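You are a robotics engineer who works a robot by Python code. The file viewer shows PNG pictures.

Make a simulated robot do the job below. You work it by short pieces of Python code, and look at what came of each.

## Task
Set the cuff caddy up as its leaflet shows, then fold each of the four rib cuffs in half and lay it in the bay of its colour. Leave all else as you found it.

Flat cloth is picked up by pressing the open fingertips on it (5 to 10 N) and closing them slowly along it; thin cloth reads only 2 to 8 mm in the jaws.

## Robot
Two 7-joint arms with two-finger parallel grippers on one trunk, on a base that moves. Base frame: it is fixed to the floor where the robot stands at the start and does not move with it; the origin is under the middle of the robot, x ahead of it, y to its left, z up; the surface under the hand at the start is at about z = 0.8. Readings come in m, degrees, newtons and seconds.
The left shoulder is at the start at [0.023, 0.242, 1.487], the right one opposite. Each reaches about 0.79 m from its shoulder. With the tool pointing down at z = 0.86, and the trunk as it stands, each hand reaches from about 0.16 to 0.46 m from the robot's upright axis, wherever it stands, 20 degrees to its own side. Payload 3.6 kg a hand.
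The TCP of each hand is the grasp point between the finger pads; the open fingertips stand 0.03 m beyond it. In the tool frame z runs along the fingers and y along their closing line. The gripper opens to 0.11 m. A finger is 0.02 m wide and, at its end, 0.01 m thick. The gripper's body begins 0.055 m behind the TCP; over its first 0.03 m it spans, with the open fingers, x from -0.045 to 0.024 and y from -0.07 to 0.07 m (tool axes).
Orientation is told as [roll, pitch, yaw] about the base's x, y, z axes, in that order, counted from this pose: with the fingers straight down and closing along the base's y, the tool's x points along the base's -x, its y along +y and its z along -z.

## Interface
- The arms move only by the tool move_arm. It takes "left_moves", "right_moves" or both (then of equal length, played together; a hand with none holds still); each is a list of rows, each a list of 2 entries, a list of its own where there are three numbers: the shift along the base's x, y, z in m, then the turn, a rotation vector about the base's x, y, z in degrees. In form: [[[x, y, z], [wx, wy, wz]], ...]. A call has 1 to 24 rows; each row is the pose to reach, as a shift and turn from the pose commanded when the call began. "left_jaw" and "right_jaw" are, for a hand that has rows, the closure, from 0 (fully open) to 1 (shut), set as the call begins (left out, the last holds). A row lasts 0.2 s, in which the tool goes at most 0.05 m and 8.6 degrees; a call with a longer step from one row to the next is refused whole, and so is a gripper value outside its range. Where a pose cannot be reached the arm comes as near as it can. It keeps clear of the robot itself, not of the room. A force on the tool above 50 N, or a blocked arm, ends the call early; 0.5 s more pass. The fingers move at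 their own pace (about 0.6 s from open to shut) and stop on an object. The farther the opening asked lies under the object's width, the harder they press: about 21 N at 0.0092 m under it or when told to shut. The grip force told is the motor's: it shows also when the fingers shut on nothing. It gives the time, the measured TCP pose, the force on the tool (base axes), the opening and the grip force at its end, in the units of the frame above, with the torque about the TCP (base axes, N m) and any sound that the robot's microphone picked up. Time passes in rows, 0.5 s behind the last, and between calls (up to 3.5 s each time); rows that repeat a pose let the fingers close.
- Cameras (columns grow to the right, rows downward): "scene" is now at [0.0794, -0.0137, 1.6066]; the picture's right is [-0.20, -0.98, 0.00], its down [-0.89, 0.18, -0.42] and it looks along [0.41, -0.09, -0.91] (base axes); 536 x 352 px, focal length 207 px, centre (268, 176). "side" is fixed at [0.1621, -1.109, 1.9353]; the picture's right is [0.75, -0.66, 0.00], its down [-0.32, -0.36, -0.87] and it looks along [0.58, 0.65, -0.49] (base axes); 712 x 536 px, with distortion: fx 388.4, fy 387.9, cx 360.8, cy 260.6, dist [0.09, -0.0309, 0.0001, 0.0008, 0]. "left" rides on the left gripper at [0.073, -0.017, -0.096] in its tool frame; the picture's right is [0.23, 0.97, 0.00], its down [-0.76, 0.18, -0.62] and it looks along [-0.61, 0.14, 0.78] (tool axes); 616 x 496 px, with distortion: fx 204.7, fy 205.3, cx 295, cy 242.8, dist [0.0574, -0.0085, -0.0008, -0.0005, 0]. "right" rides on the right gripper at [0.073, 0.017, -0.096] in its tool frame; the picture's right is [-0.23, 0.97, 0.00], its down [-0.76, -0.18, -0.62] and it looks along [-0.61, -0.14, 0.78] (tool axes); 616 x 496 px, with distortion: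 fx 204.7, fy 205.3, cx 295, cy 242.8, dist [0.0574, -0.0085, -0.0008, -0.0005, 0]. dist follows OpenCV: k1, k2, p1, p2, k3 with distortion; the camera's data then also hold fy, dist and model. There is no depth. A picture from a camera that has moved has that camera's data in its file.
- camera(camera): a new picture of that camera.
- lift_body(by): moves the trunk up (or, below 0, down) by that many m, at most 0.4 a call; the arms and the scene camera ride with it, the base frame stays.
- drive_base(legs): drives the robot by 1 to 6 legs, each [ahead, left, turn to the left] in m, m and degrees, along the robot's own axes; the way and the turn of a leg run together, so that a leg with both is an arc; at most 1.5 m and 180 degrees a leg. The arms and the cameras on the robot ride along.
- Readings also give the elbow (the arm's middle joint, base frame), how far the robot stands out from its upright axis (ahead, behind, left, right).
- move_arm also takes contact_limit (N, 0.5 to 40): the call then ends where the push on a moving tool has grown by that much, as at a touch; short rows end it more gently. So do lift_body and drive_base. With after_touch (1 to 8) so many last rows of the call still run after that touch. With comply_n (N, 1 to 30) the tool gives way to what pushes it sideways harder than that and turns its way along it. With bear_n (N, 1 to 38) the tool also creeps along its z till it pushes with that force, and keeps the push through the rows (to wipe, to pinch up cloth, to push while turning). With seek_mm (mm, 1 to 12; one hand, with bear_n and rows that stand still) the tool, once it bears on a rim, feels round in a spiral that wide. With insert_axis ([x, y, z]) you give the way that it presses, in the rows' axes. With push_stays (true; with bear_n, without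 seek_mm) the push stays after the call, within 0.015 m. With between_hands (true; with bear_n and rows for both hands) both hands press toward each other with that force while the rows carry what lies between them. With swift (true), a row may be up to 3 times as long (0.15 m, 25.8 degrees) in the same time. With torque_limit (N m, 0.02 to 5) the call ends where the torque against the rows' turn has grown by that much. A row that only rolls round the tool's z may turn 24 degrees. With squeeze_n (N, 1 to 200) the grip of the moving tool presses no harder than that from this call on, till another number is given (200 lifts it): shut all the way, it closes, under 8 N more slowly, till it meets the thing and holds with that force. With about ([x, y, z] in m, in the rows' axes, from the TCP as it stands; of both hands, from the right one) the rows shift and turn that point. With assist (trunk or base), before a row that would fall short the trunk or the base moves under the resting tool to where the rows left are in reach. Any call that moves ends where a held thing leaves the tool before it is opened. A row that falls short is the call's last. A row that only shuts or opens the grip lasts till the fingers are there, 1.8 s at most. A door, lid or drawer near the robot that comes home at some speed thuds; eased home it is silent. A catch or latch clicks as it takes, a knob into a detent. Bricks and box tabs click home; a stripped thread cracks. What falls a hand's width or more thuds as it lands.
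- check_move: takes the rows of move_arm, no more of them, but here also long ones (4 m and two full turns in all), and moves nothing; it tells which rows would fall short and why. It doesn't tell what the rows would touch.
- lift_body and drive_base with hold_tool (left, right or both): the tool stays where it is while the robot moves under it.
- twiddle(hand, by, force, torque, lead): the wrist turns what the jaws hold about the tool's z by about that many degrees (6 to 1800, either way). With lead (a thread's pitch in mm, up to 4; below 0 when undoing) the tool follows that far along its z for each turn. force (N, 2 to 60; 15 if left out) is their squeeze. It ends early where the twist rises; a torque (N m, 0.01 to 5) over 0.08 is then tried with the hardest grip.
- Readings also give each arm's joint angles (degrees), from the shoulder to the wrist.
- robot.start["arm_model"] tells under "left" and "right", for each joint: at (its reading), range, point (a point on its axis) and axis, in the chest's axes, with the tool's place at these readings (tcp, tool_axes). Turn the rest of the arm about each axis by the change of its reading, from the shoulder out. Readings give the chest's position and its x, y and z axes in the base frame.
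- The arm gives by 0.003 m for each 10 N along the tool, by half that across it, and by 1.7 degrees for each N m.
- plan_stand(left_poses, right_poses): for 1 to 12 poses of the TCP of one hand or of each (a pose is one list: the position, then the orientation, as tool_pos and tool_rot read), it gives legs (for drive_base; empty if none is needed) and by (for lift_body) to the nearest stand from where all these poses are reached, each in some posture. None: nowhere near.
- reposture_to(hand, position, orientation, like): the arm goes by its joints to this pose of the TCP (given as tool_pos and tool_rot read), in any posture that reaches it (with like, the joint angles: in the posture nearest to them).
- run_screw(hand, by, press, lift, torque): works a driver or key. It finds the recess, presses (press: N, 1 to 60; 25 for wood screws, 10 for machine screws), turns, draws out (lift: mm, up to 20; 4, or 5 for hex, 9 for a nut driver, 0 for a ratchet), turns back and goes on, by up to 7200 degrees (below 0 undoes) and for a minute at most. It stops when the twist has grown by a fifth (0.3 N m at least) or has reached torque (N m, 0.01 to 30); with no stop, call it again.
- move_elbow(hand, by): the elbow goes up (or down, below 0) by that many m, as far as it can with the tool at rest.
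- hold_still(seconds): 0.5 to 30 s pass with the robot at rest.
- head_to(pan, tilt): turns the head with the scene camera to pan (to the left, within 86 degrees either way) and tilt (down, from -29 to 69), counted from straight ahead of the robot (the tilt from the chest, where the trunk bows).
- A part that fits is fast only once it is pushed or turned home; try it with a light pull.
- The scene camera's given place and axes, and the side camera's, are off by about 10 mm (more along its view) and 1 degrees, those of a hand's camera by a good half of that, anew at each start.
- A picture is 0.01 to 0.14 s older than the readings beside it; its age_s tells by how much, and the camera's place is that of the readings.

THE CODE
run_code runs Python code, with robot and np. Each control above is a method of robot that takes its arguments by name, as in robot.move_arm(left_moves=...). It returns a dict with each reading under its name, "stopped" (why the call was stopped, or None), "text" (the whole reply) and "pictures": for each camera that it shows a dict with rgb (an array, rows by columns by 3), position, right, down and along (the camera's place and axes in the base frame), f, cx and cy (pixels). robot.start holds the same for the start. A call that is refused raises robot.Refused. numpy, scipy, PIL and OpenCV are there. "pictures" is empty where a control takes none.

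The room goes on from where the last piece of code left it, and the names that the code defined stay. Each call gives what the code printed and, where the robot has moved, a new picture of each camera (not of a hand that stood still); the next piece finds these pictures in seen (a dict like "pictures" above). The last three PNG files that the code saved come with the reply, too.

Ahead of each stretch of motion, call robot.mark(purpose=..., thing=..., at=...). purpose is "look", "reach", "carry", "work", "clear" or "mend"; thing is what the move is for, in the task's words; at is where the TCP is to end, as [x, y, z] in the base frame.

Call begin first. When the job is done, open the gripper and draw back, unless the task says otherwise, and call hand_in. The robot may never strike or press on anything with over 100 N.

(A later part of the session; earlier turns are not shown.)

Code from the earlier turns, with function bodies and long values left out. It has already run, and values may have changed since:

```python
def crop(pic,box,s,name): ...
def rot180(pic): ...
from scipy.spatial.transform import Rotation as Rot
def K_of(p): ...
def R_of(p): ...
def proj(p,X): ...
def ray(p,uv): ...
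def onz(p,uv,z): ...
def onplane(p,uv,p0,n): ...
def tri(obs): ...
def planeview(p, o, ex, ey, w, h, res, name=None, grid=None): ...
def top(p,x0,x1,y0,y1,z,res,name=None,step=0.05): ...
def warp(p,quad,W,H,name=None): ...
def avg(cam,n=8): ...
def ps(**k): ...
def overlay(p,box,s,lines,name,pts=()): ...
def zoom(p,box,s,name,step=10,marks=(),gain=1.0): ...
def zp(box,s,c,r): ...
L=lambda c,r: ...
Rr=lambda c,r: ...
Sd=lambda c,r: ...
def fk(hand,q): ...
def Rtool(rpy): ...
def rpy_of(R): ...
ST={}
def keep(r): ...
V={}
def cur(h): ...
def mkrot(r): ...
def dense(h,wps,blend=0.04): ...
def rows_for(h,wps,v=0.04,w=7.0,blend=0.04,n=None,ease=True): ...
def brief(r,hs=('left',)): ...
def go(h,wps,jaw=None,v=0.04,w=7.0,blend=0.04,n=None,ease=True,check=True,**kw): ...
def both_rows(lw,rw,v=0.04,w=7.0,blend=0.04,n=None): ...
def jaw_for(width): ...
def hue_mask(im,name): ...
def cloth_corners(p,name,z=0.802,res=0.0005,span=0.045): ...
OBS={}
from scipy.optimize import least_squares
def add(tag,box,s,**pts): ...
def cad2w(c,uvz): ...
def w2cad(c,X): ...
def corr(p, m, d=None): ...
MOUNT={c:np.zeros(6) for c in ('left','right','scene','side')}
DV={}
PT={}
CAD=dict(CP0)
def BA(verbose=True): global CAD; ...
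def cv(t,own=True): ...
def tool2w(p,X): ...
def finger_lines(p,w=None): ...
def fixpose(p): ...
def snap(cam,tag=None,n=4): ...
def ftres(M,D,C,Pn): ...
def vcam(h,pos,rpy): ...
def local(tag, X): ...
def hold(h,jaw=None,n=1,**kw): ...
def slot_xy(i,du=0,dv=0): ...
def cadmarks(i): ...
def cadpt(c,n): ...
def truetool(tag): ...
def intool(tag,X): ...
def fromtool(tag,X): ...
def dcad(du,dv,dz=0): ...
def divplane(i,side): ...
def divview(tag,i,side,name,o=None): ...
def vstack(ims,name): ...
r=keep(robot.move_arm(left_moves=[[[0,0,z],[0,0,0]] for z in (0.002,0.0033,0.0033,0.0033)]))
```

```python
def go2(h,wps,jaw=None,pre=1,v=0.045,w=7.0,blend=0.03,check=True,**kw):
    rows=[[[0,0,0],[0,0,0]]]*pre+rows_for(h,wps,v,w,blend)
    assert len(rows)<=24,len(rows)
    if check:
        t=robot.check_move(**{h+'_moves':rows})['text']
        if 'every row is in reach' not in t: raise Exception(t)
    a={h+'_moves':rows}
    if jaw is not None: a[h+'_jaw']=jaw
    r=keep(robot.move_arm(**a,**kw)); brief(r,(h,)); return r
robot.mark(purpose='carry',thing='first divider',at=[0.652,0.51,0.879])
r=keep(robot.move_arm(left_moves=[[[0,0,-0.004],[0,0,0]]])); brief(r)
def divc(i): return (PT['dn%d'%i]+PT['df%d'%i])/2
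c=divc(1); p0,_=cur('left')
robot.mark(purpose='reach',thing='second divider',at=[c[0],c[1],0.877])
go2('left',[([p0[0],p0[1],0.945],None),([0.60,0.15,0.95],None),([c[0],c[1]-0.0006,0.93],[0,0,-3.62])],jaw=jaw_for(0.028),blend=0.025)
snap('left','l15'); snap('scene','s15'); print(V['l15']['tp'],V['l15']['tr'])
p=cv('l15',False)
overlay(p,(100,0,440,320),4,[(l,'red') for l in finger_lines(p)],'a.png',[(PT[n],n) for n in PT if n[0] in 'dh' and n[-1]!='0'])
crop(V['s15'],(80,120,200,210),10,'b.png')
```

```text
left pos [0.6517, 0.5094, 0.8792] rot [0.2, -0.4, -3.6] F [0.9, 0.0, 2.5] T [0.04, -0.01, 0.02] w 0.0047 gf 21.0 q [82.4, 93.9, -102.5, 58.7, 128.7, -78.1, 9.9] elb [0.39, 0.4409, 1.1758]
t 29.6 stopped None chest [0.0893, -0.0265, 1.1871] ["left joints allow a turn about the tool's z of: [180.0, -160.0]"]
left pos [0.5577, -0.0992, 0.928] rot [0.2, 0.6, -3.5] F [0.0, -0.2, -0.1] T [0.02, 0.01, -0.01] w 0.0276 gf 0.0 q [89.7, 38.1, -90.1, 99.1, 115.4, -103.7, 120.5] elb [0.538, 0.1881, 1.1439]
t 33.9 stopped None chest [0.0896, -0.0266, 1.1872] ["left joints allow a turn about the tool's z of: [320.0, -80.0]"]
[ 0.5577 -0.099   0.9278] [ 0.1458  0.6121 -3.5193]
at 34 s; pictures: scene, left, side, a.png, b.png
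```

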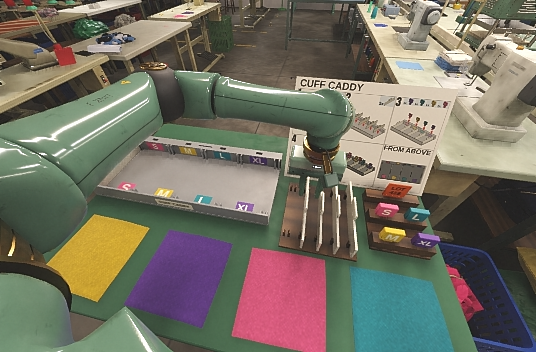

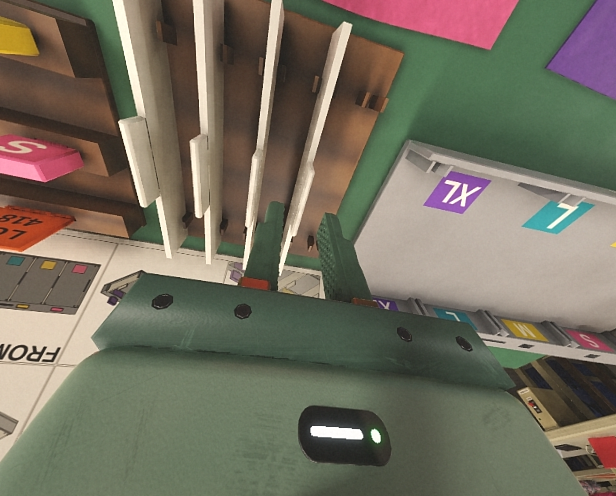

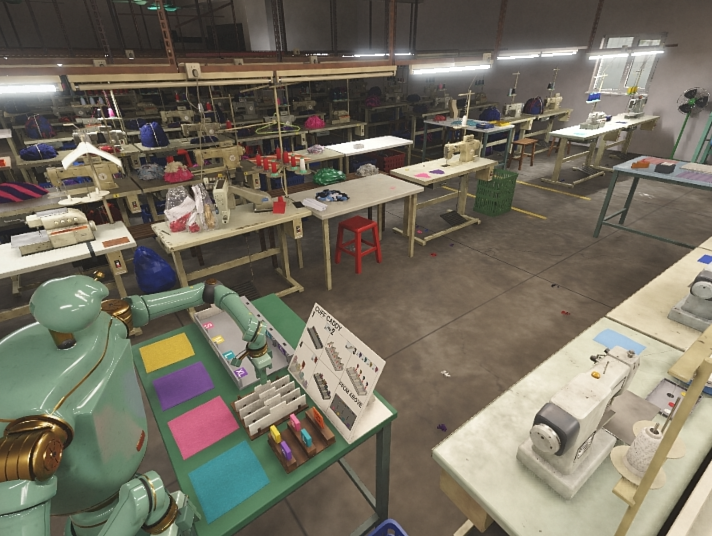

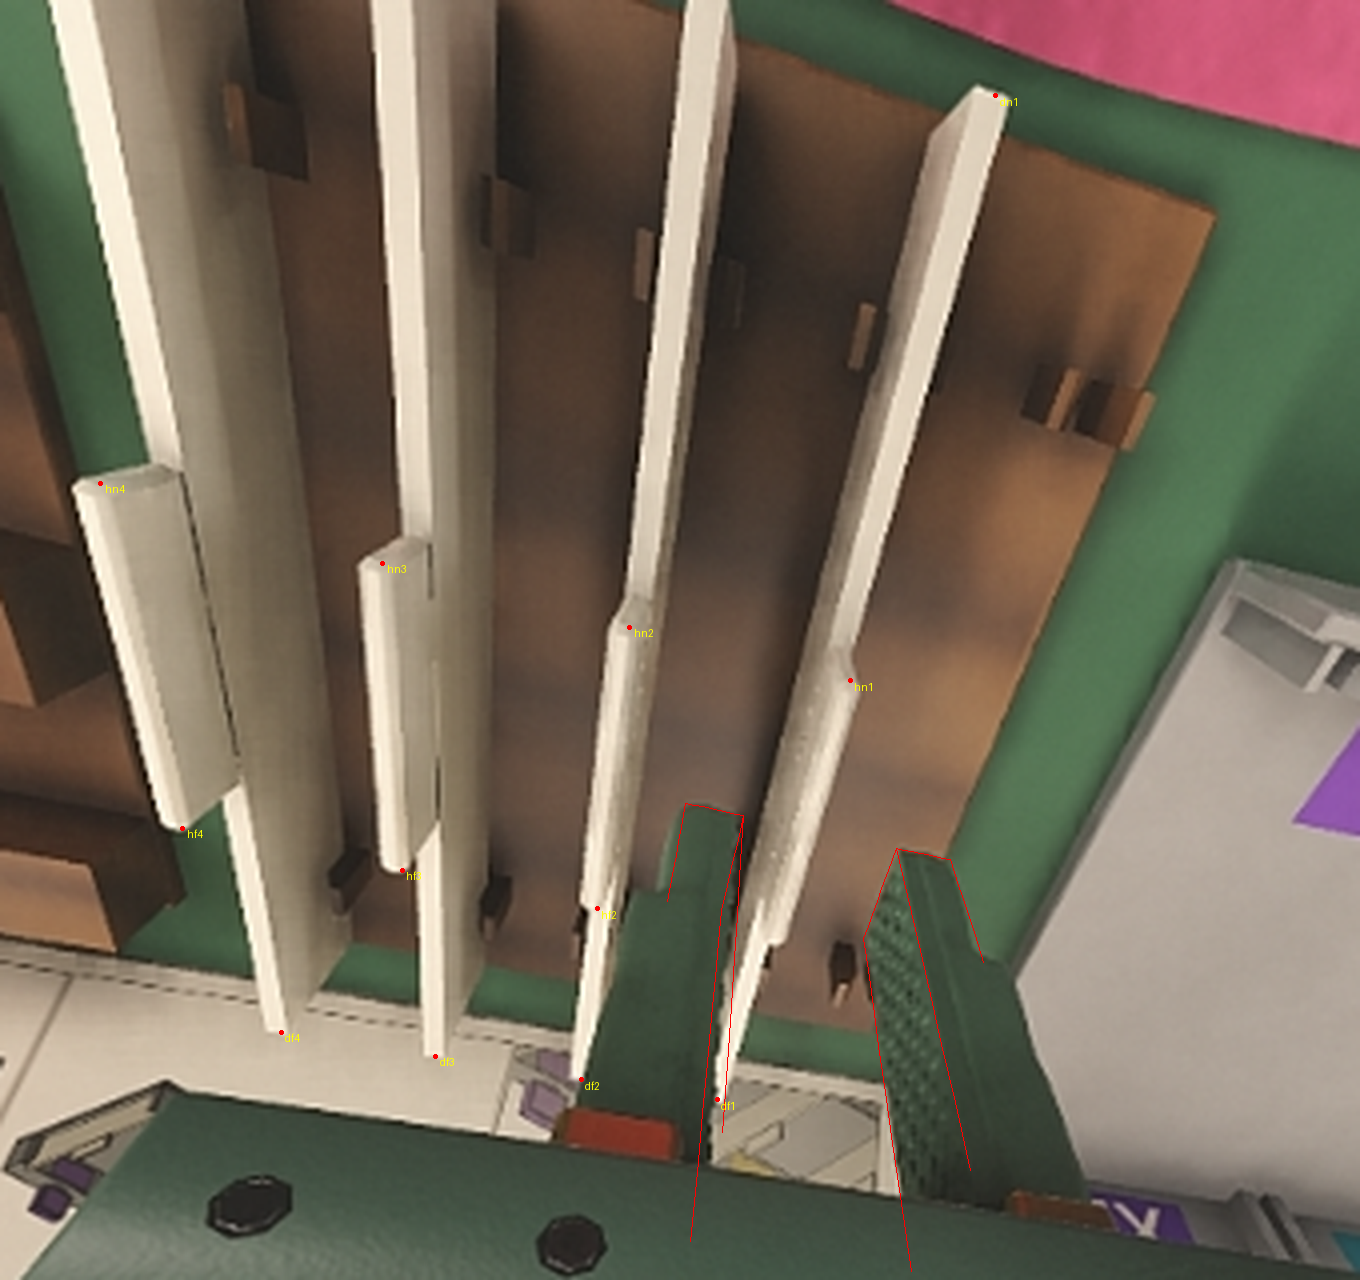

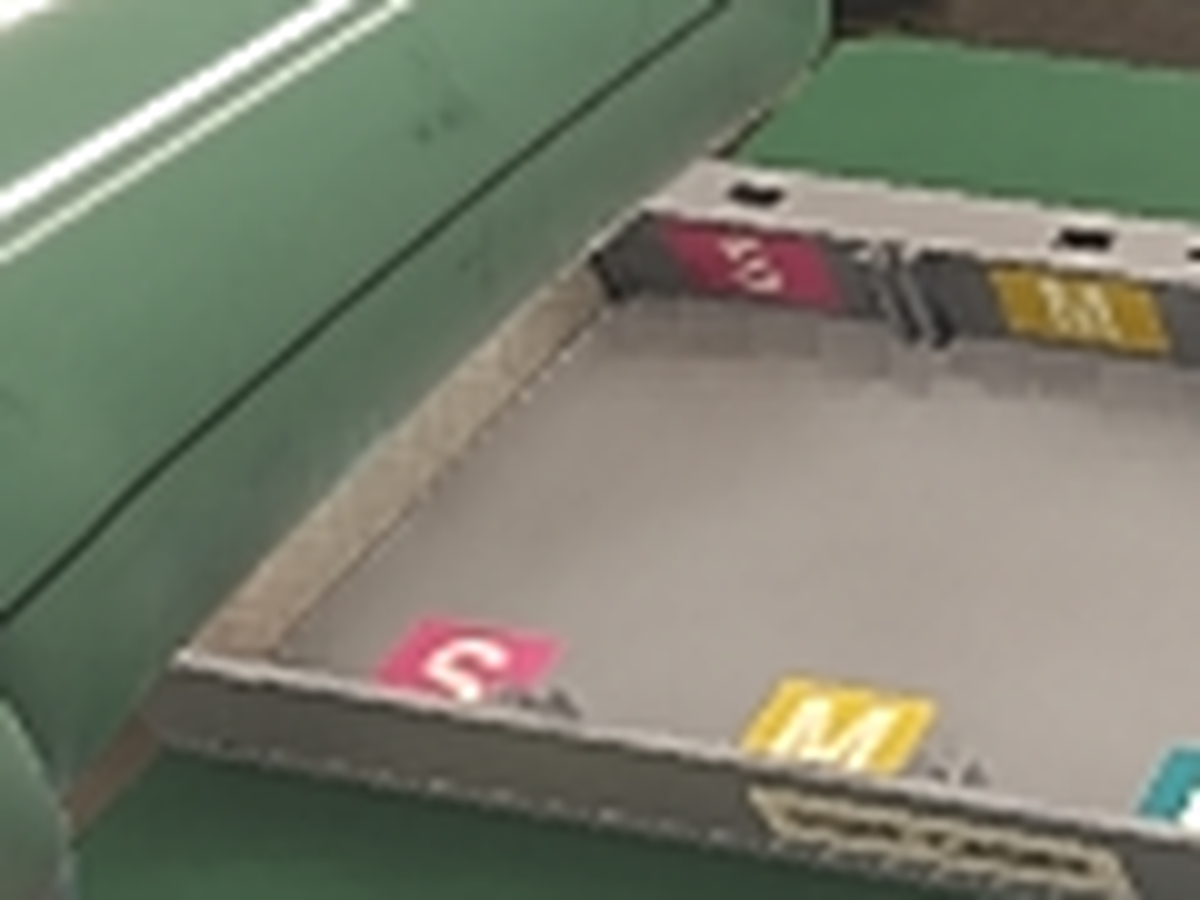

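```python
def pnp(tag,use=None):
    # fit only this view's pose error, with the model held
    p=V[tag]; ns=[n for n in OBS[tag] if n in PT or cadpt(CAD,n) is not None]
    X=np.array([PT[n] if n in PT else cadpt(CAD,n) for n in ns]); U=np.array([OBS[tag][n] for n in ns])
    f=lambda d:np.r_[((proj(corr(p,MOUNT[p['cam']],d),X)-U)/0.4).ravel(),d[:3]/0.002,d[3:]/np.radians(0.15)]
    s=least_squares(f,np.zeros(6),x_scale=0.001,loss='soft_l1',f_scale=2); DV[tag]=s.x
    print(tag,'d',np.round(s.x[:3]*1000,1),np.round(np.degrees(s.x[3:]),2),'rms',round(float(np.sqrt(np.mean(s.fun[:-6]**2))*0.4),2),len(ns))
def autolabels(tag,skip=()):
    # label corners refined on the picture, from the model's guess
    p=V[tag]; q=cv(tag,tag in DV); out={}
    from scipy.ndimage import map_coordinates
    img=p['rgb'].astype(np.float32)
    def edge(A,B,inside):
        t=np.linspace(0.12,0.88,14); pts=[]
        for X in A+(B-A)*t[:,None]:
            u=proj(q,X)[0]; e=proj(q,X+(B-A)*0.01)[0]-u
            if np.isnan(u).any(): continue
            e/=np.linalg.norm(e); n=np.array([-e[1],e[0]]); n*=-np.sign(n@(proj(q,inside)[0]-u))
            s=np.linspace(-5,5,41); uv=u+s[:,None]*n
            if uv.min()<1 or uv[:,0].max()>614 or uv[:,1].max()>494: continue
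            c=np.stack([map_coordinates(img[...,k],[uv[:,1],uv[:,0]],order=1) for k in range(3)],-1)
            sat=(c.max(1)-c.min(1)); a=np.max(sat[:14]); b=sat[-6:].mean()
            if a<50 or b>35 or c[-6:,1].mean()>c[-6:,0].mean()+6: continue
            k=np.where(sat>(a+b)/2)[0].max()
            if k>=38 or k<5: continue
            pts.append(u+n*(s[k]+0.25*(sat[k]-(a+b)/2)/(sat[k]-sat[k+1])))
        if len(pts)<8: return None
        r=ray(q,np.array(pts)); w=np.linalg.svd(r)[2][-1]
        if np.abs(r@w).max()>0.7/205: return None
        return w
    for k in range(4):
        for nm in (['fn%dR','fn%dL','fl%dL','fl%dR'],['wl%dBR','wl%dBL','wl%dTL','wl%dTR']):
            ns=[n%k for n in nm]; X=np.array([cadpt(CAD,n) for n in ns]); c=X.mean(0)
            E=[edge(X[i],X[(i+1)%4],c) for i in range(4)]
            for i in range(4):
                if E[i] is not None and E[i-1] is not None and ns[i] not in skip:
                    d=np.cross(E[i],E[i-1]); d*=np.sign(d@q['along']); out[ns[i]]=proj(q,q['position']+d/np.linalg.norm(d))[0]
    OBS.setdefault(tag,{}).update(out); return out
def grab_div(i,name,g):
    robot.mark(purpose='reach',thing=name,at=list(map(float,g)))
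    go('left',[(g,[0,0,-3.62])],v=0.03)
    hold('left',1.0); t='g%d'%i; snap('left',t); print(V[t]['tp'],V[t]['tr'],'divider centre',divc(i))
def carry_div(i,k,name):
    s=slot_xy(k); p0,_=cur('left')
    off=V['g%d'%i]['tp'][:2]+[0,0.0006]-divc(i)[:2]; s=s+[off[0]+0.0005,-0.0002]
    robot.mark(purpose='carry',thing=name,at=[s[0],s[1],0.88])
    go('left',[([p0[0],p0[1],0.946],None),([s[0],s[1]-0.03,0.946],None),([s[0],s[1],0.932],[0,0,-3.7])],blend=0.025,v=0.045)
    t='h%d'%i; snap('left',t); print(V[t]['tp'],V[t]['tr']); print(list(autolabels(t))); pnp(t)
    overlay(cv(t),(0,0,616,330),2.3,[],'a.png',cadmarks(k))
    zoom(V[t],(290,0,390,70),12,'b.png')
c=divc(1)
grab_div(1,'second divider',[c[0],c[1]-0.0006,0.8777])
if 0.003<ST['left_gripper_width']<0.007: carry_div(1,3,'second divider')
```

```text
left pos [0.558, -0.0968, 0.8779] rot [0.0, -0.3, -3.4] F [0.4, -0.5, 0.3] T [0.07, 0.06, 0.0] w 0.0276 gf 0.0 q [83.5, 37.6, -90.7, 97.3, 106.6, -98.2, 117.7] elb [0.5331, 0.1878, 1.1161]
t 34.9 stopped None chest [0.0897, -0.0266, 1.1872] ["left joints allow a turn about the tool's z of: [300.0, -60.0]"]
left pos [0.5577, -0.0975, 0.8781] rot [-0.1, -0.3, -3.4] F [0.0, -0.5, 1.1] T [0.09, 0.07, -0.01] w 0.0047 gf 21.7 q [83.5, 37.5, -90.7, 97.4, 106.6, -98.2, 117.7] elb [0.5331, 0.1878, 1.1161]
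t 35.5 stopped None chest [0.0896, -0.0266, 1.1872] ['left_mean force: [0.25, -0.76, 0.46]', 'right_mean force: [0.55, -0.19, 0.4]', "left joints allow a turn about the tool's z of: [300.0, -60.0]"]
[ 0.5574 -0.0974  0.878 ] [-0.1179 -0.3195 -3.4543] divider centre [ 0.5577 -0.0975  0.8551]
left pos [0.6435, 0.3833, 0.932] rot [-0.1, 0.3, -3.6] F [0.3, -0.1, -0.6] T [0.02, 0.04, 0.0] w 0.0047 gf 20.5 q [79.8, 98.6, -86.0, 88.6, 120.1, -90.5, 43.0] elb [0.3711, 0.451, 1.1919]
t 39.2 stopped None chest [0.0897, -0.0263, 1.1872] ["left joints allow a turn about the tool's z of: [210.0, -130.0]"]
[0.6433 0.3834 0.9318] [-0.1289  0.2621 -3.683 ]
['fl1L', 'wl1TR', 'fn2R', 'fn2L', 'fl2L', 'fl2R', 'wl2BR', 'wl2BL', 'wl2TL', 'wl2TR', 'fn3R', 'fn3L', 'fl3L', 'fl3R']
h1 d [-0.1  0.1  1.1] [-0.06 -0.12  0.02] rms 0.39 14
at 39 s; pictures: scene, left, side, a.png, b.png
```

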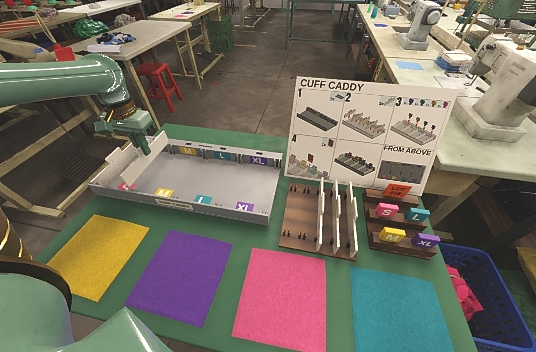

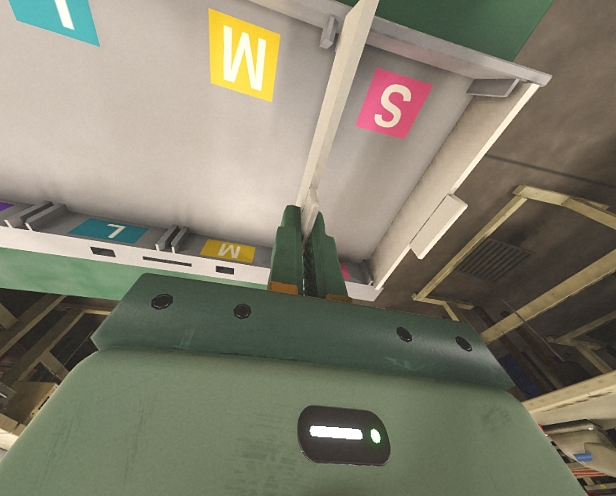

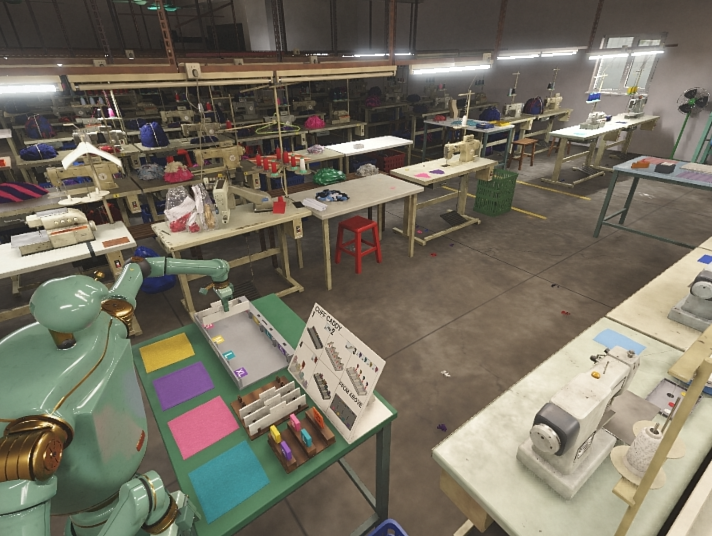

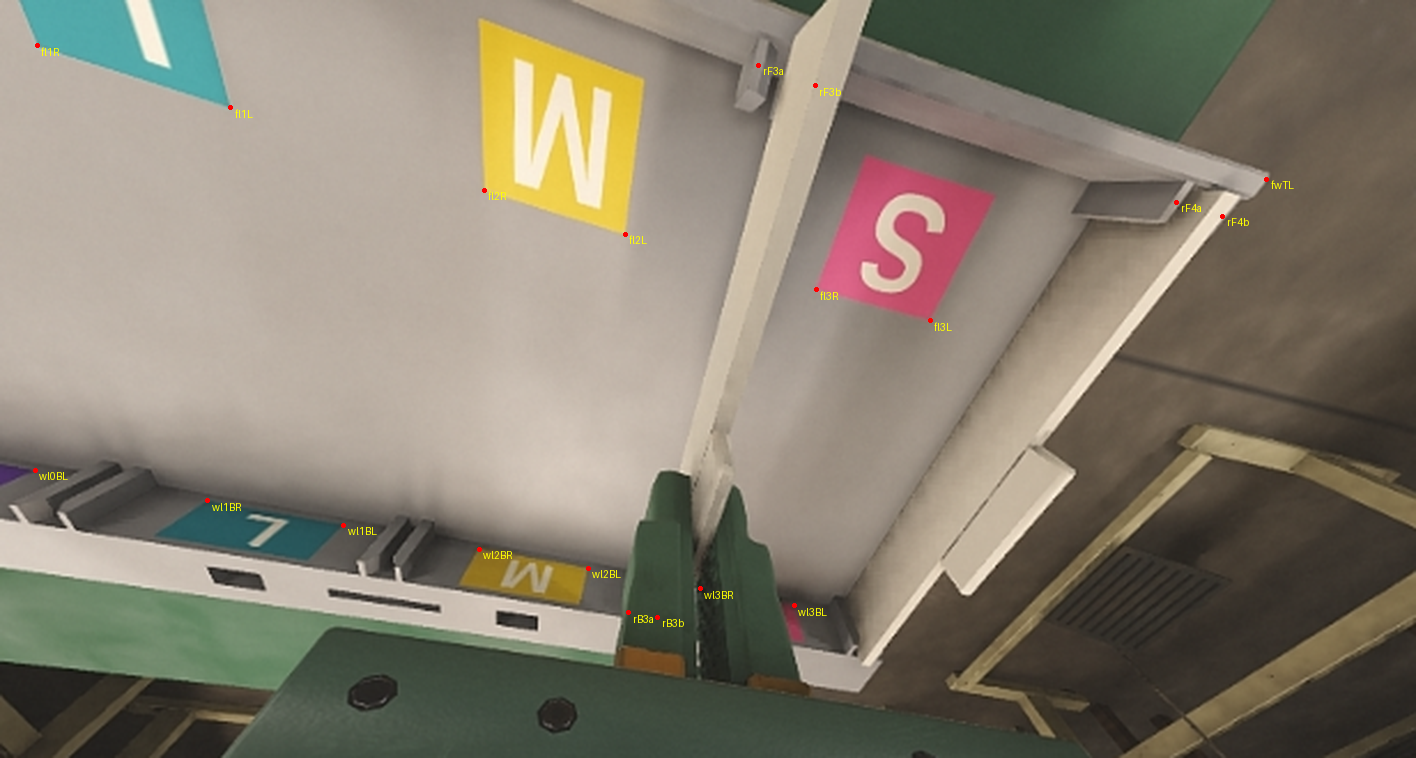

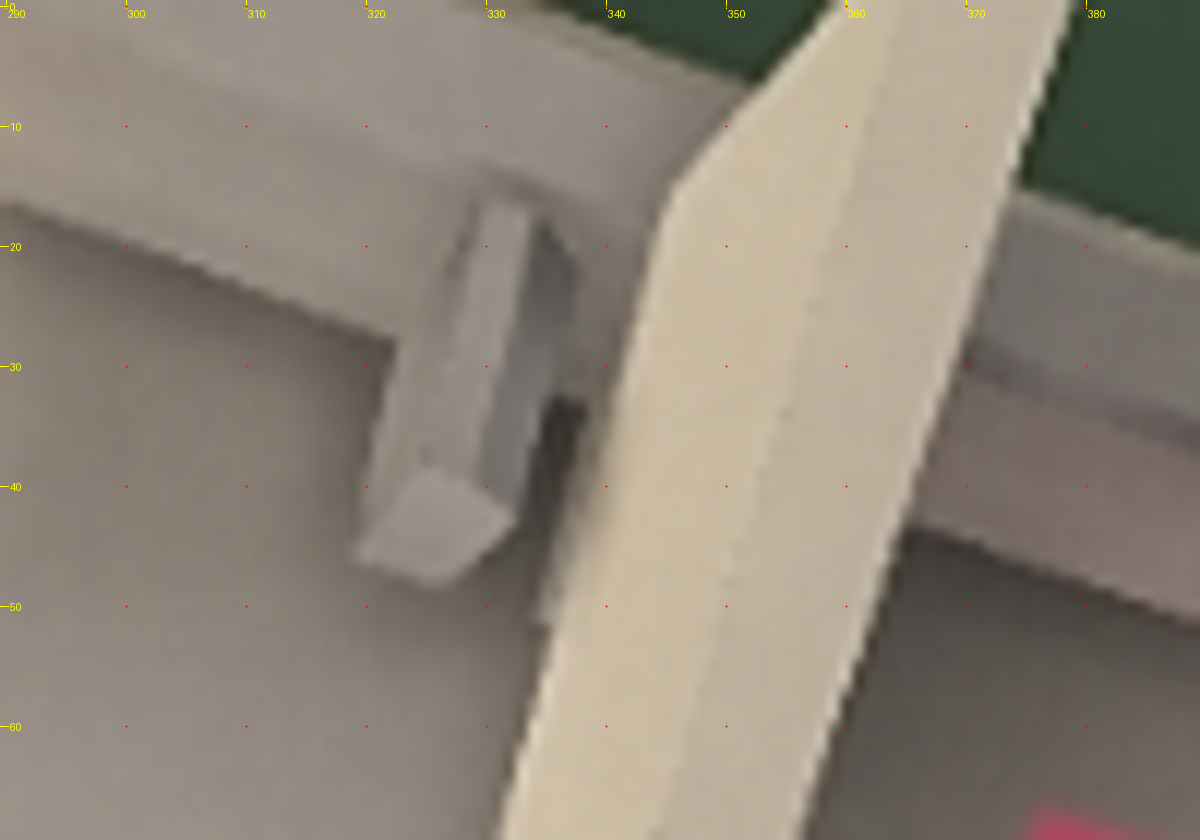

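```python
def seat_div(i,k,corner,name):
    t='h%d'%i; q=cv(t); tt,R=truetool(t)
    Xt=intool(t,onplane(q,corner,tt+R[:,2]*0.067,R[:,2])[0])
    gr=V['g%d'%i]['tr']; rot=np.array([0.0,gr[1],CAD['yaw']+0.05])
    Rn=Rot.from_rotvec(DV[t][3:]).as_matrix()@Rtool(rot)
    c=w2cad(CAD,tt+Rn@[Xt[0],0,0.067]); mid=w2cad(CAD,tt+Rn@[0,0,0.05])
    du=0.0054-c[0]; dv=k*CAD['p']-mid[1]; print('corner in tool',Xt,'du,dv',du,dv)
    assert abs(du)<0.004 and abs(dv)<0.004
    a=V[t]['tp']+dcad(du,dv)
    robot.mark(purpose='carry',thing=name,at=[a[0],a[1],0.879])
    r=go('left',[([a[0],a[1],0.924],rot),([a[0],a[1],0.872],None)],v=0.01,blend=0.002,ease=False,contact_limit=10)
    snap('left','i%d'%i); print(V['i%d'%i]['tp'])
seat_div(1,3,zp((290,0),12,675,187),'second divider')
```

```text
corner in tool [ 0.1047 -0.0019  0.067 ] du,dv -0.00033606910256159337 -0.00012771768275454676
left pos [0.6435, 0.382, 0.9103] rot [-0.1, -0.6, -3.8] F [-0.2, -0.1, -0.7] T [0.01, 0.0, -0.01] w 0.0047 gf 21.2 q [77.9, 98.0, -88.2, 88.4, 117.6, -84.0, 40.6] elb [0.3752, 0.45, 1.1898]
t 41.0 stopped stopped in row 4 (left hand): the force on the tool changed by as much as was asked; the commanded pose now lies on the row's line, as far along as the tool got chest [0.0894, -0.0265, 1.1871] ["left joints allow a turn about the tool's z of: [210.0, -130.0]", "stopped in row 4 (left hand): the force on the tool changed by as much as was asked; the commanded pose now lies on the row's line, as far along as the tool got"]
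[0.6435 0.3824 0.9102]
at 41 s; pictures: scene, left, side
```

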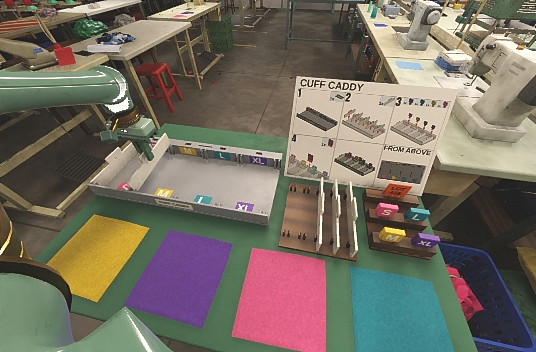

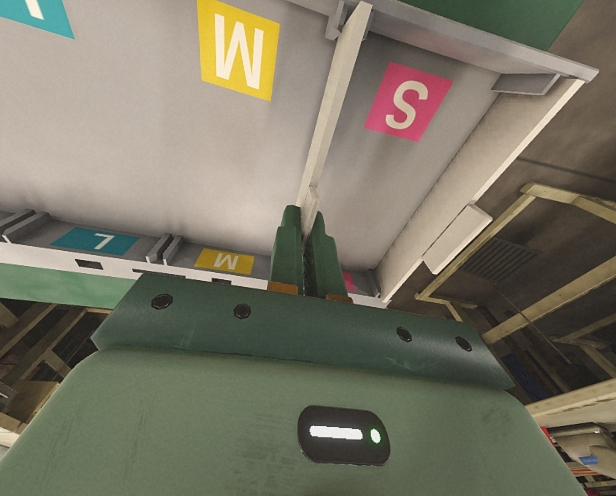

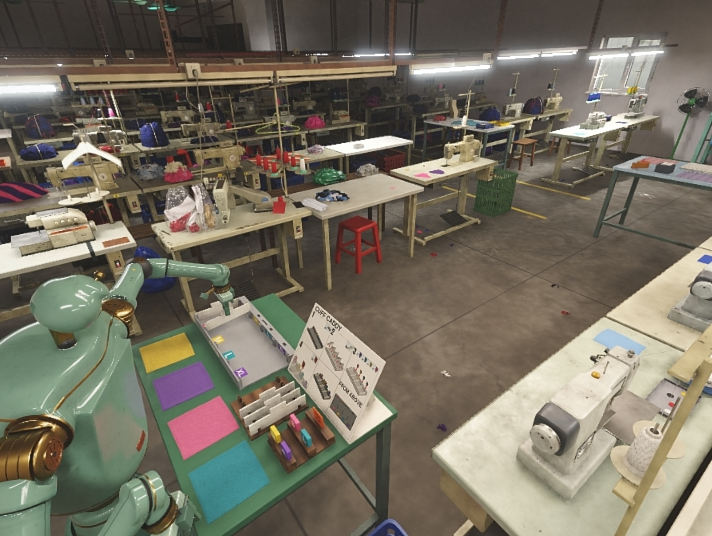

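```python
snap('scene','s16'); snap('side','d16')
print(list(autolabels('i1'))); pnp('i1')
zoom(V['i1'],(260,0,420,300),4.3,'a.png')
crop(V['s16'],(90,110,190,200),12,'b.png')
crop(V['d16'],(185,275,275,355),13,'c.png')
```

```text
['wl1TL', 'wl1TR', 'fn2R', 'fn2L', 'fl2L', 'fl2R', 'wl2BR', 'wl2BL', 'wl2TL', 'wl2TR', 'fn3R', 'fn3L', 'fl3L', 'fl3R']
i1 d [0.6 0.3 0.8] [-0.21 -0.01 -0.04] rms 0.23 14
at 41 s; pictures: a.png, b.png, c.png
```

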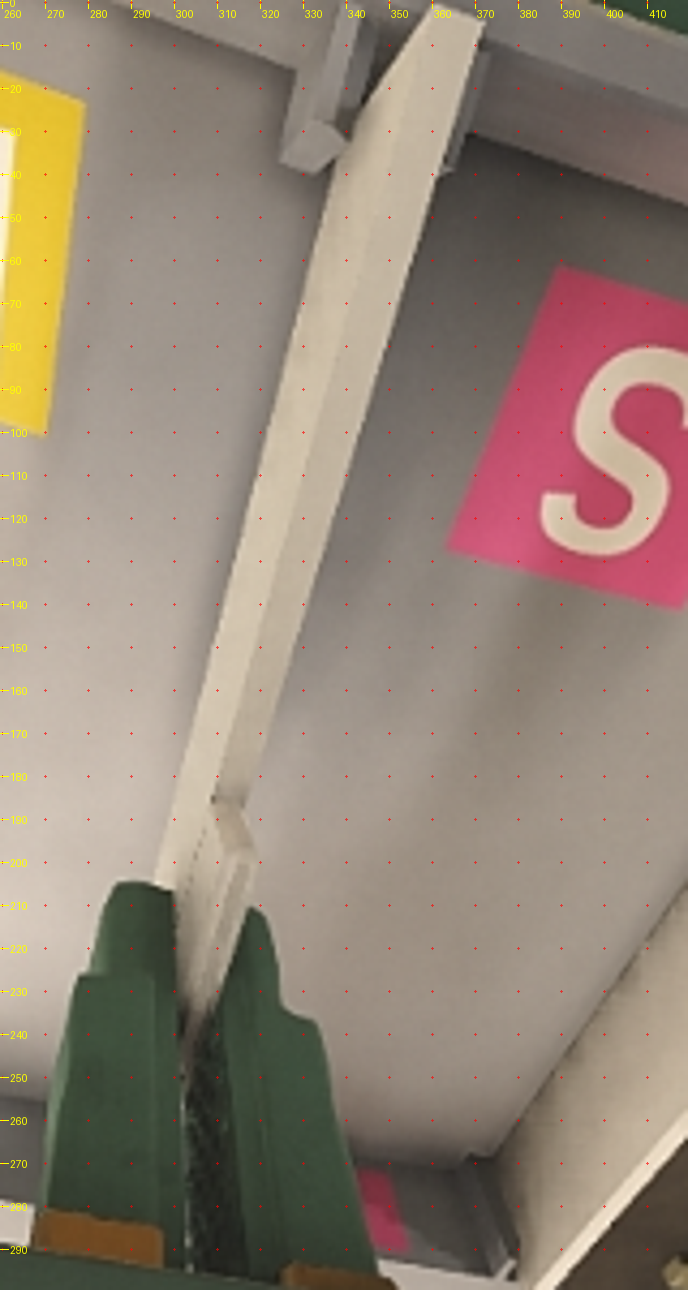

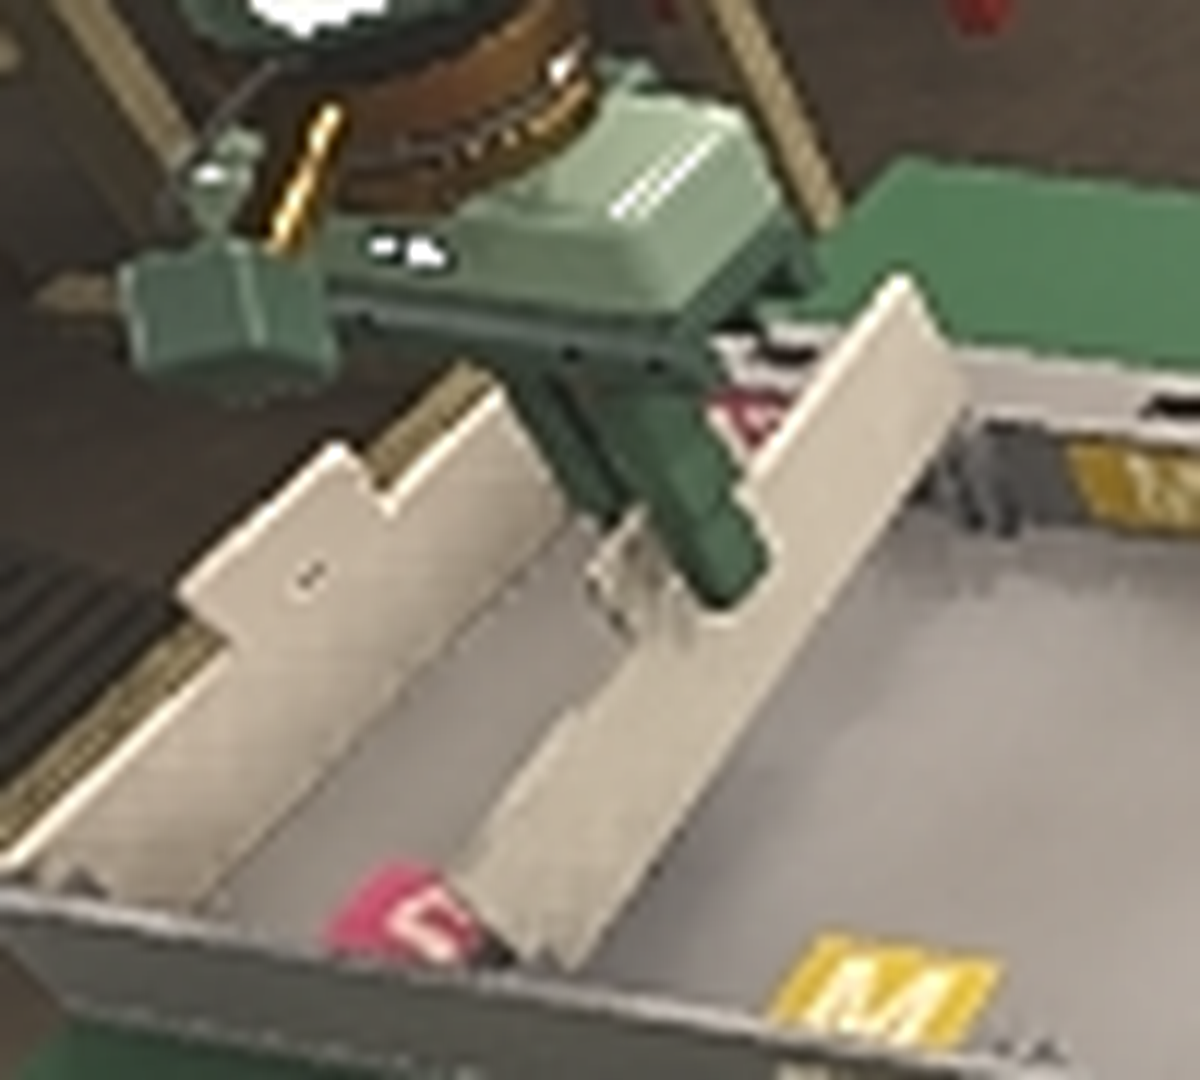

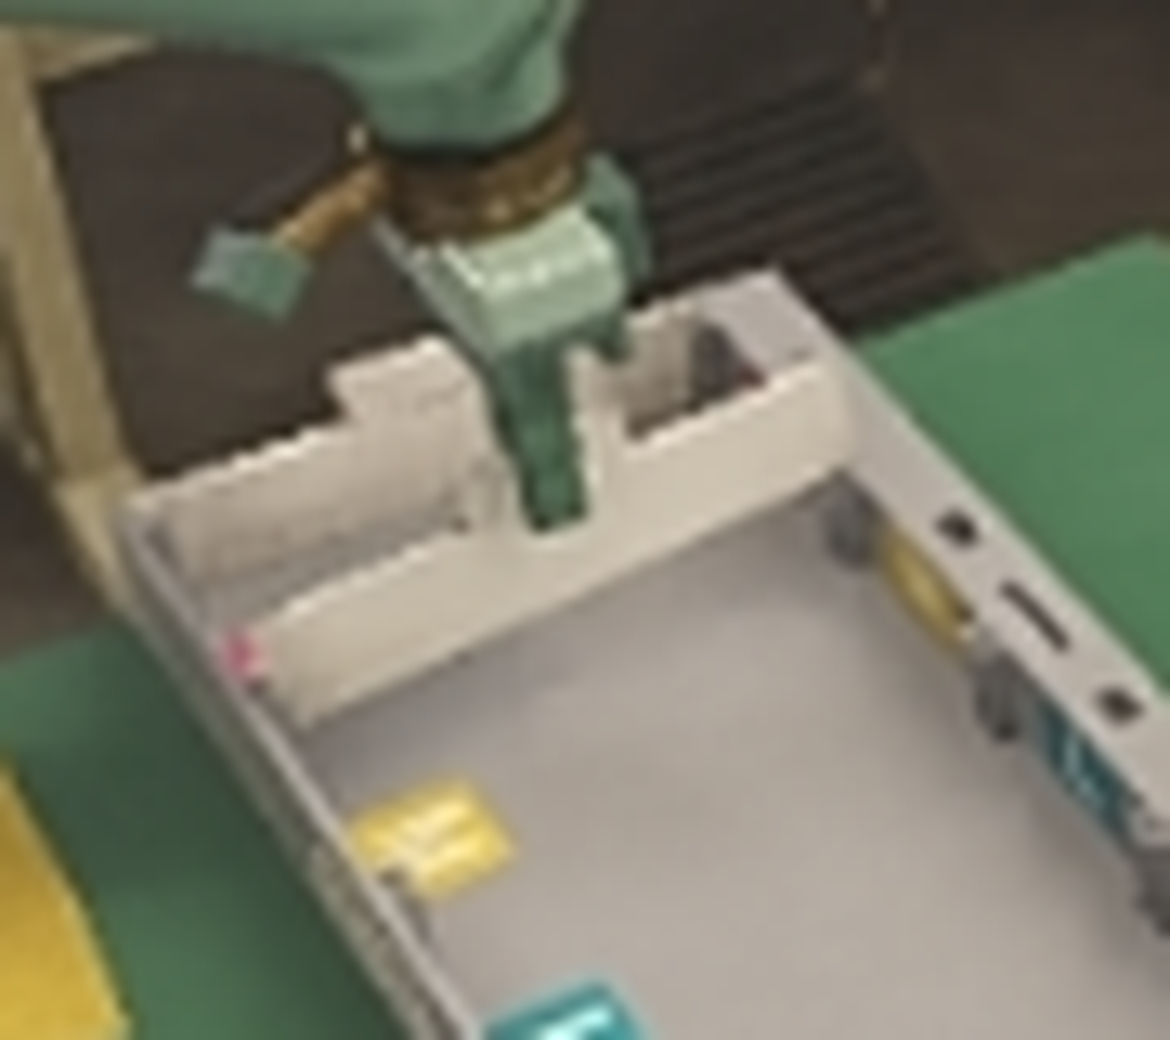

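```python
def divmodel(x,pts):
    # x: origin (tool x, tool z), tilt; pts (s forward, side, h up)
    P_=np.array(pts,float); a=x[2]
    f=P_[:,0]*np.cos(a)-P_[:,2]*np.sin(a); h=P_[:,0]*np.sin(a)+P_[:,2]*np.cos(a)
    return np.c_[x[0]-f,P_[:,1]+x[3]+x[4]*P_[:,0],x[1]-h]
DV['s16']=DV['s3']; DV['d16']=DV['d3']
def fitdiv(tag,obs):
    def f(x):
        o=[((proj(cv(t),fromtool(tag,divmodel(x,[P_])))[0]-uv)/sg) for t,P_,uv,sg in obs]
        return np.r_[np.concatenate(o),x[3]/0.0005,x[4]/0.005,(x[0]-0.0)/0.01,(x[1]-0.022)/0.003]
    s=least_squares(f,[0,0.022,0.1,0,0],x_scale=0.001); print(s.x,np.degrees(s.x[2]),np.round(s.fun,1)); return s.x
x=fitdiv('i1',[('i1',(-0.104,0,0),zp((260,0),4.3,458,13),0.5),('i1',(-0.03,0,0),zp((260,0),4.3,230,799),0.7),('i1',(-0.03,0,0.021),zp((260,0),4.3,238,850),1.0),
  ('s16',(0.104,0,0),zp((90,110),12,900,277),0.5),('d16',(0.104,0,0),zp((185,275),13,830,358),0.7)])
print(w2cad(CAD,fromtool('i1',divmodel(x,[(-0.104,0,0),(-0.104,0,-0.046),(0.104,0,0),(0.104,0,-0.046)]))))
x0=fitdiv('h1',[('h1',(-0.104,-0.003,-0.044),zp((290,0),12,675,187),0.5),('h1',(-0.03,0,0),np.array([313,186.3]),0.7),('h1',(-0.03,0,0.021),np.array([316,203]),1.0)])
Lp=[(-0.104,-0.003,0),(-0.03,-0.003,0),(-0.03,-0.003,0.021),(0.03,-0.003,0.021),(0.03,-0.003,0),(0.104,-0.003,0),(0.104,-0.003,-0.045),(-0.104,-0.003,-0.045),(-0.104,-0.003,0)]
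Lw=fromtool('i1',divmodel(x,Lp))
overlay(cv('s16'),(90,110,190,200),12,[(Lw,'red')],'b.png'); overlay(cv('d16'),(185,275,275,355),13,[(Lw,'red')],'c.png'); overlay(cv('i1'),(260,0,420,300),4.3,[(Lw,'red')],'a.png')
```

```text
[-0.0008  0.0218  0.0783 -0.0004 -0.0013] 4.485418813131262 [-0.3 -0.  -0.1 -0.5  1.8  0.9  0.1  0.2  0.3  0.2 -0.7 -0.3 -0.1 -0.1]
[[0.0083 0.3801 0.8798]
 [0.0125 0.3798 0.834 ]
 [0.2155 0.3791 0.8986]
 [0.2196 0.3788 0.8528]]
[-0.0012  0.0245 -0.0358  0.0001 -0.0056] -2.052404898005404 [-0.7 -0.2  1.  -0.1  0.2  0.6  0.1 -1.1 -0.1  0.8]
at 41 s; pictures: b.png, c.png, a.png
```

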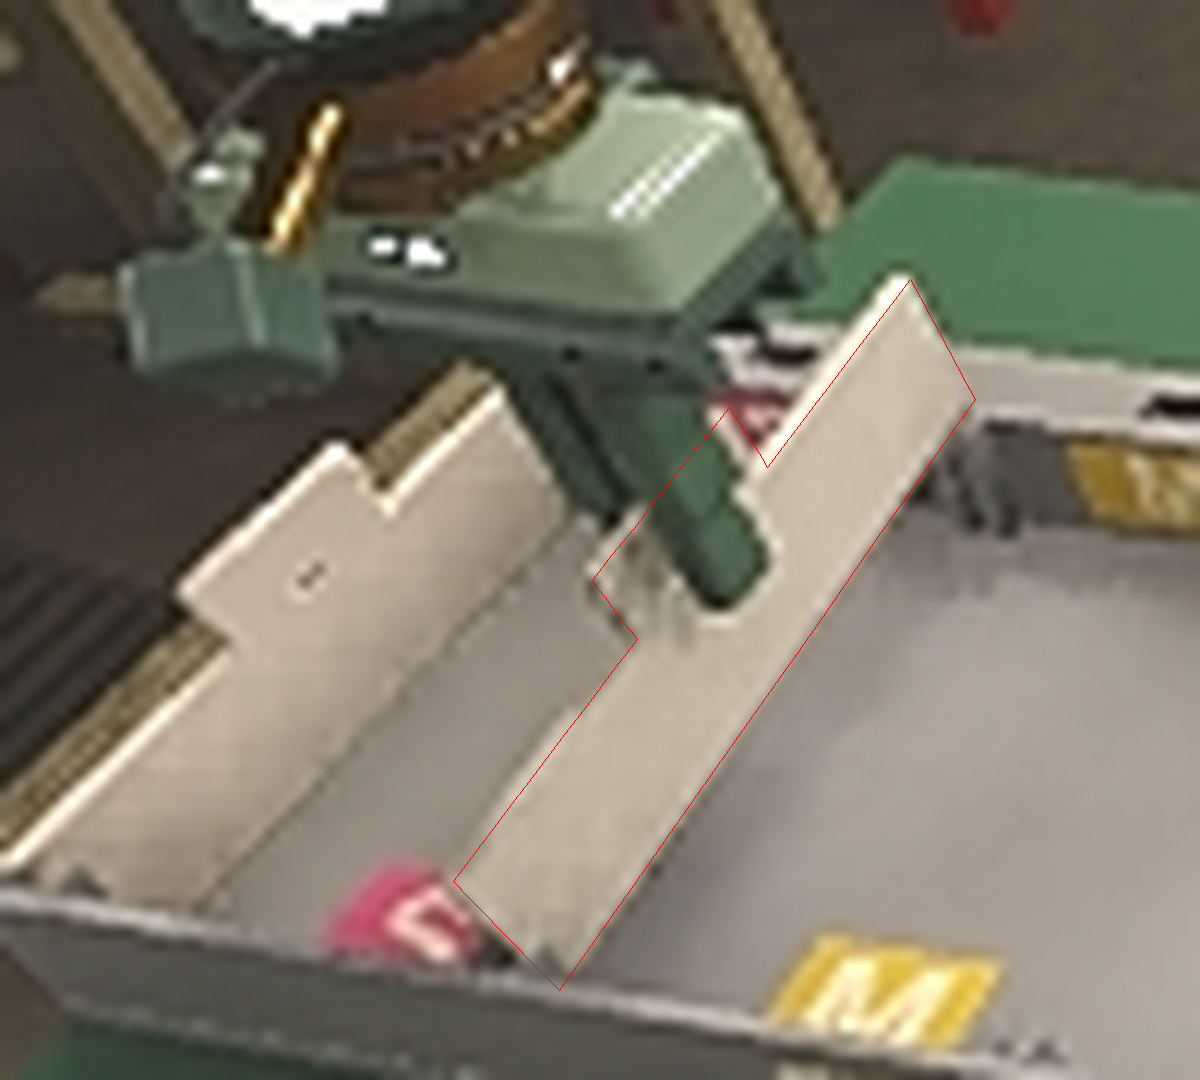

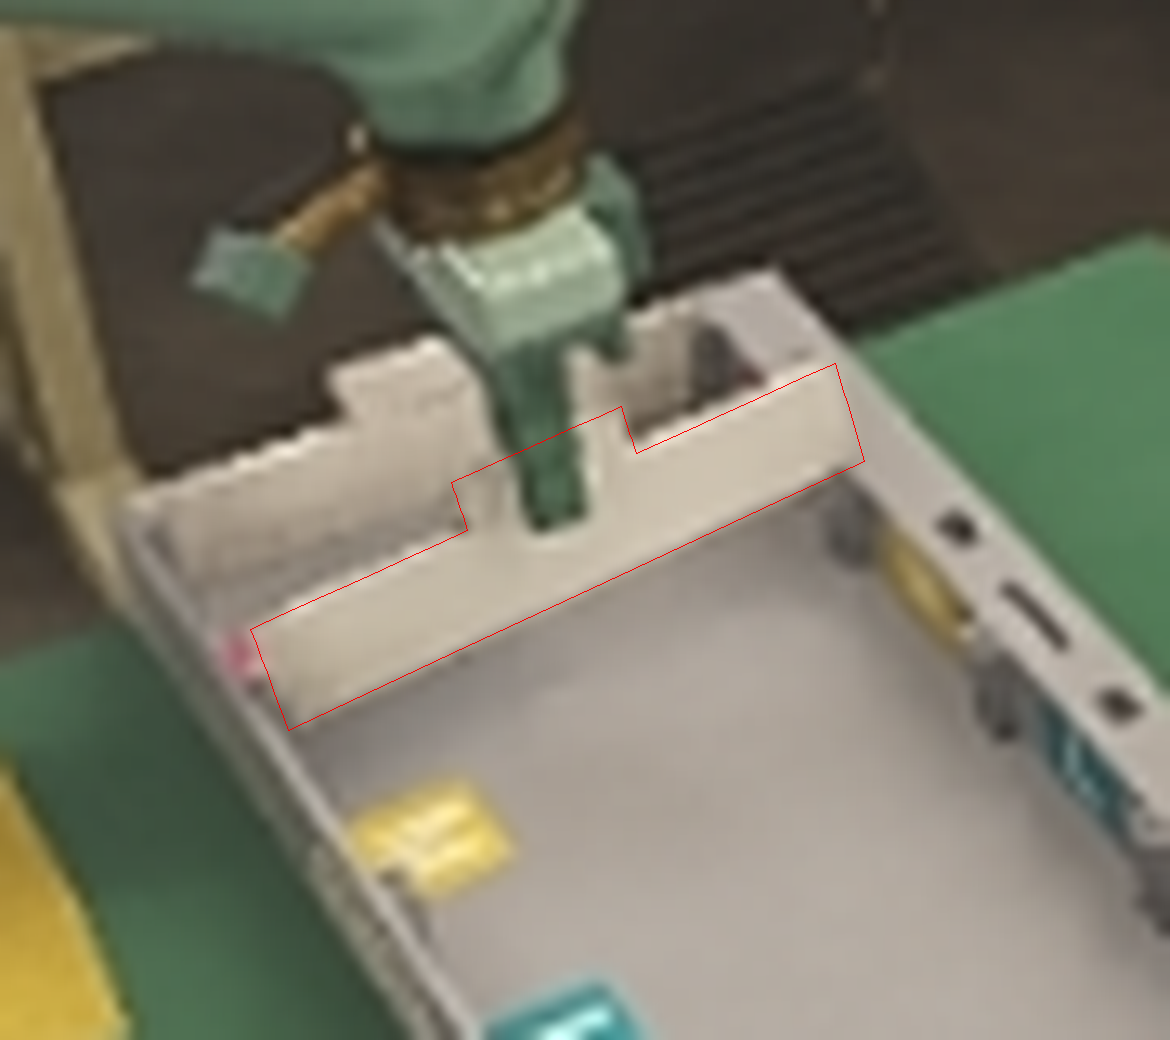

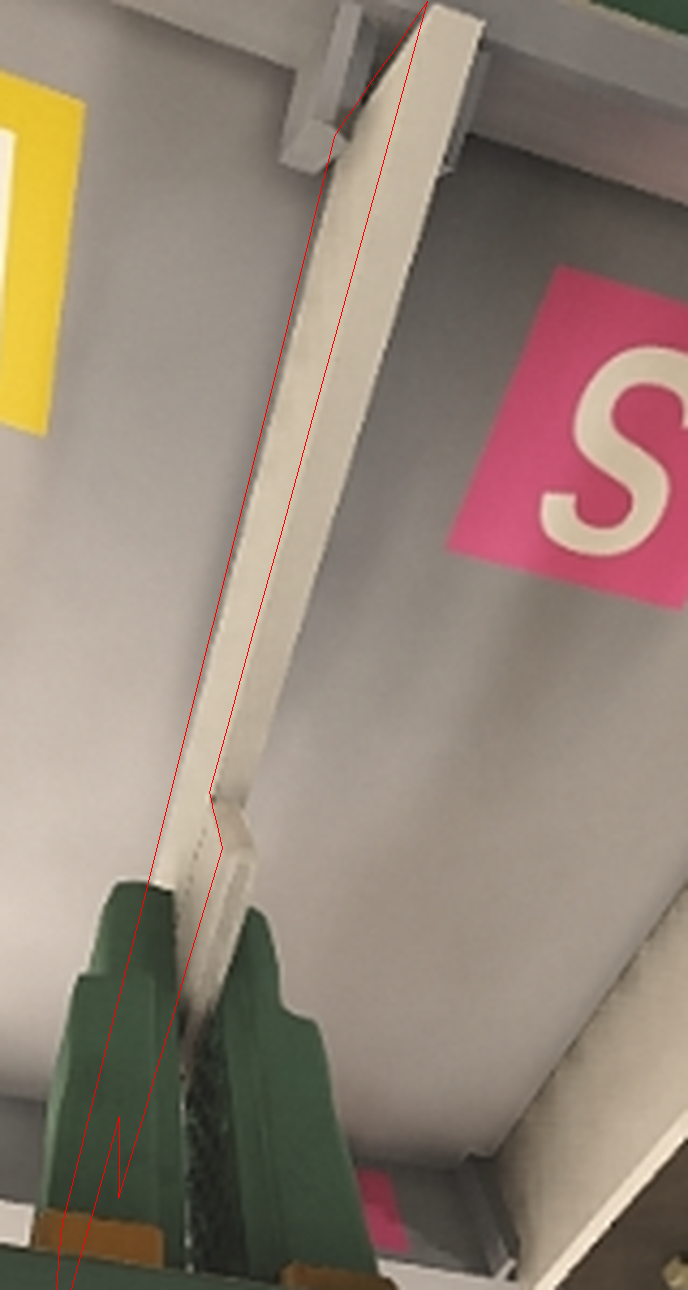

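```python
def pose_for_div(x,k,uc,zb,d):
    # told pose that puts the held divider level over groove k, centre at uc, foot at zb
    rot=np.array([0,np.degrees(x[2]),CAD['yaw']+0.05]); R=Rtool(rot)
    foot=divmodel(x,[(0,0,-0.046)])[0]
    return cad2w(CAD,[uc,k*CAD['p'],zb])-R@foot-d,rot
xd=x.copy(); xd[3]=0; xd[4]=0
a,rot=pose_for_div(xd,3,0.1092,0.8575,np.array([0.0003,0.0002,0.001])); print(a,rot)
robot.mark(purpose='mend',thing='second divider',at=a.tolist())
p0,r0=cur('left')
go('left',[((p0+a)/2+[0,0,0.002],(np.array(ST['left_tool_rot'])+rot)/2),(a,rot)],v=0.006,w=2,blend=0.002)
snap('left','h1b'); snap('scene','s17'); print(V['h1b']['tp'],V['h1b']['tr']); print(list(autolabels('h1b'))); pnp('h1b')
Lw=fromtool('h1b',divmodel(xd,Lp)); DV['s17']=DV['s3']
print(w2cad(CAD,fromtool('h1b',divmodel(xd,[(-0.104,0,0),(-0.104,0,-0.046),(0.104,0,0),(0.104,0,-0.046)]))))
overlay(cv('h1b'),(290,0,390,80),12,[(Lw,'red')],'a.png'); overlay(cv('s17'),(90,110,190,200),12,[(Lw,'red')],'b.png')
```

```text
[0.6431 0.3831 0.9243] [ 0.      4.4854 -3.6676]
left pos [0.6428, 0.3837, 0.924] rot [0.2, 4.7, -3.5] F [0.1, -0.2, -0.5] T [0.03, 0.02, -0.01] w 0.0047 gf 20.6 q [78.0, 95.7, -85.1, 84.6, 123.2, -95.0, 43.6] elb [0.385, 0.4439, 1.1879]
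t 42.7 stopped None chest [0.0897, -0.0263, 1.1872] ["left joints allow a turn about the tool's z of: [210.0, -130.0]"]
[0.6425 0.384  0.9241] [ 0.1281  4.6268 -3.501 ]
['fl1L', 'wl1TR', 'fn2R', 'fn2L', 'fl2L', 'fl2R', 'wl2BR', 'wl2BL', 'wl2TL', 'wl2TR', 'fn3R', 'fn3L', 'fl3L', 'fl3R']
h1b d [ 0.3 -0.2  1.3] [-0.06 -0.13  0.04] rms 0.37 14
[[0.0046 0.3807 0.9036]
 [0.0046 0.3808 0.8576]
 [0.2126 0.3816 0.9036]
 [0.2126 0.3817 0.8576]]
at 43 s; pictures: scene, left, side, a.png, b.png
```

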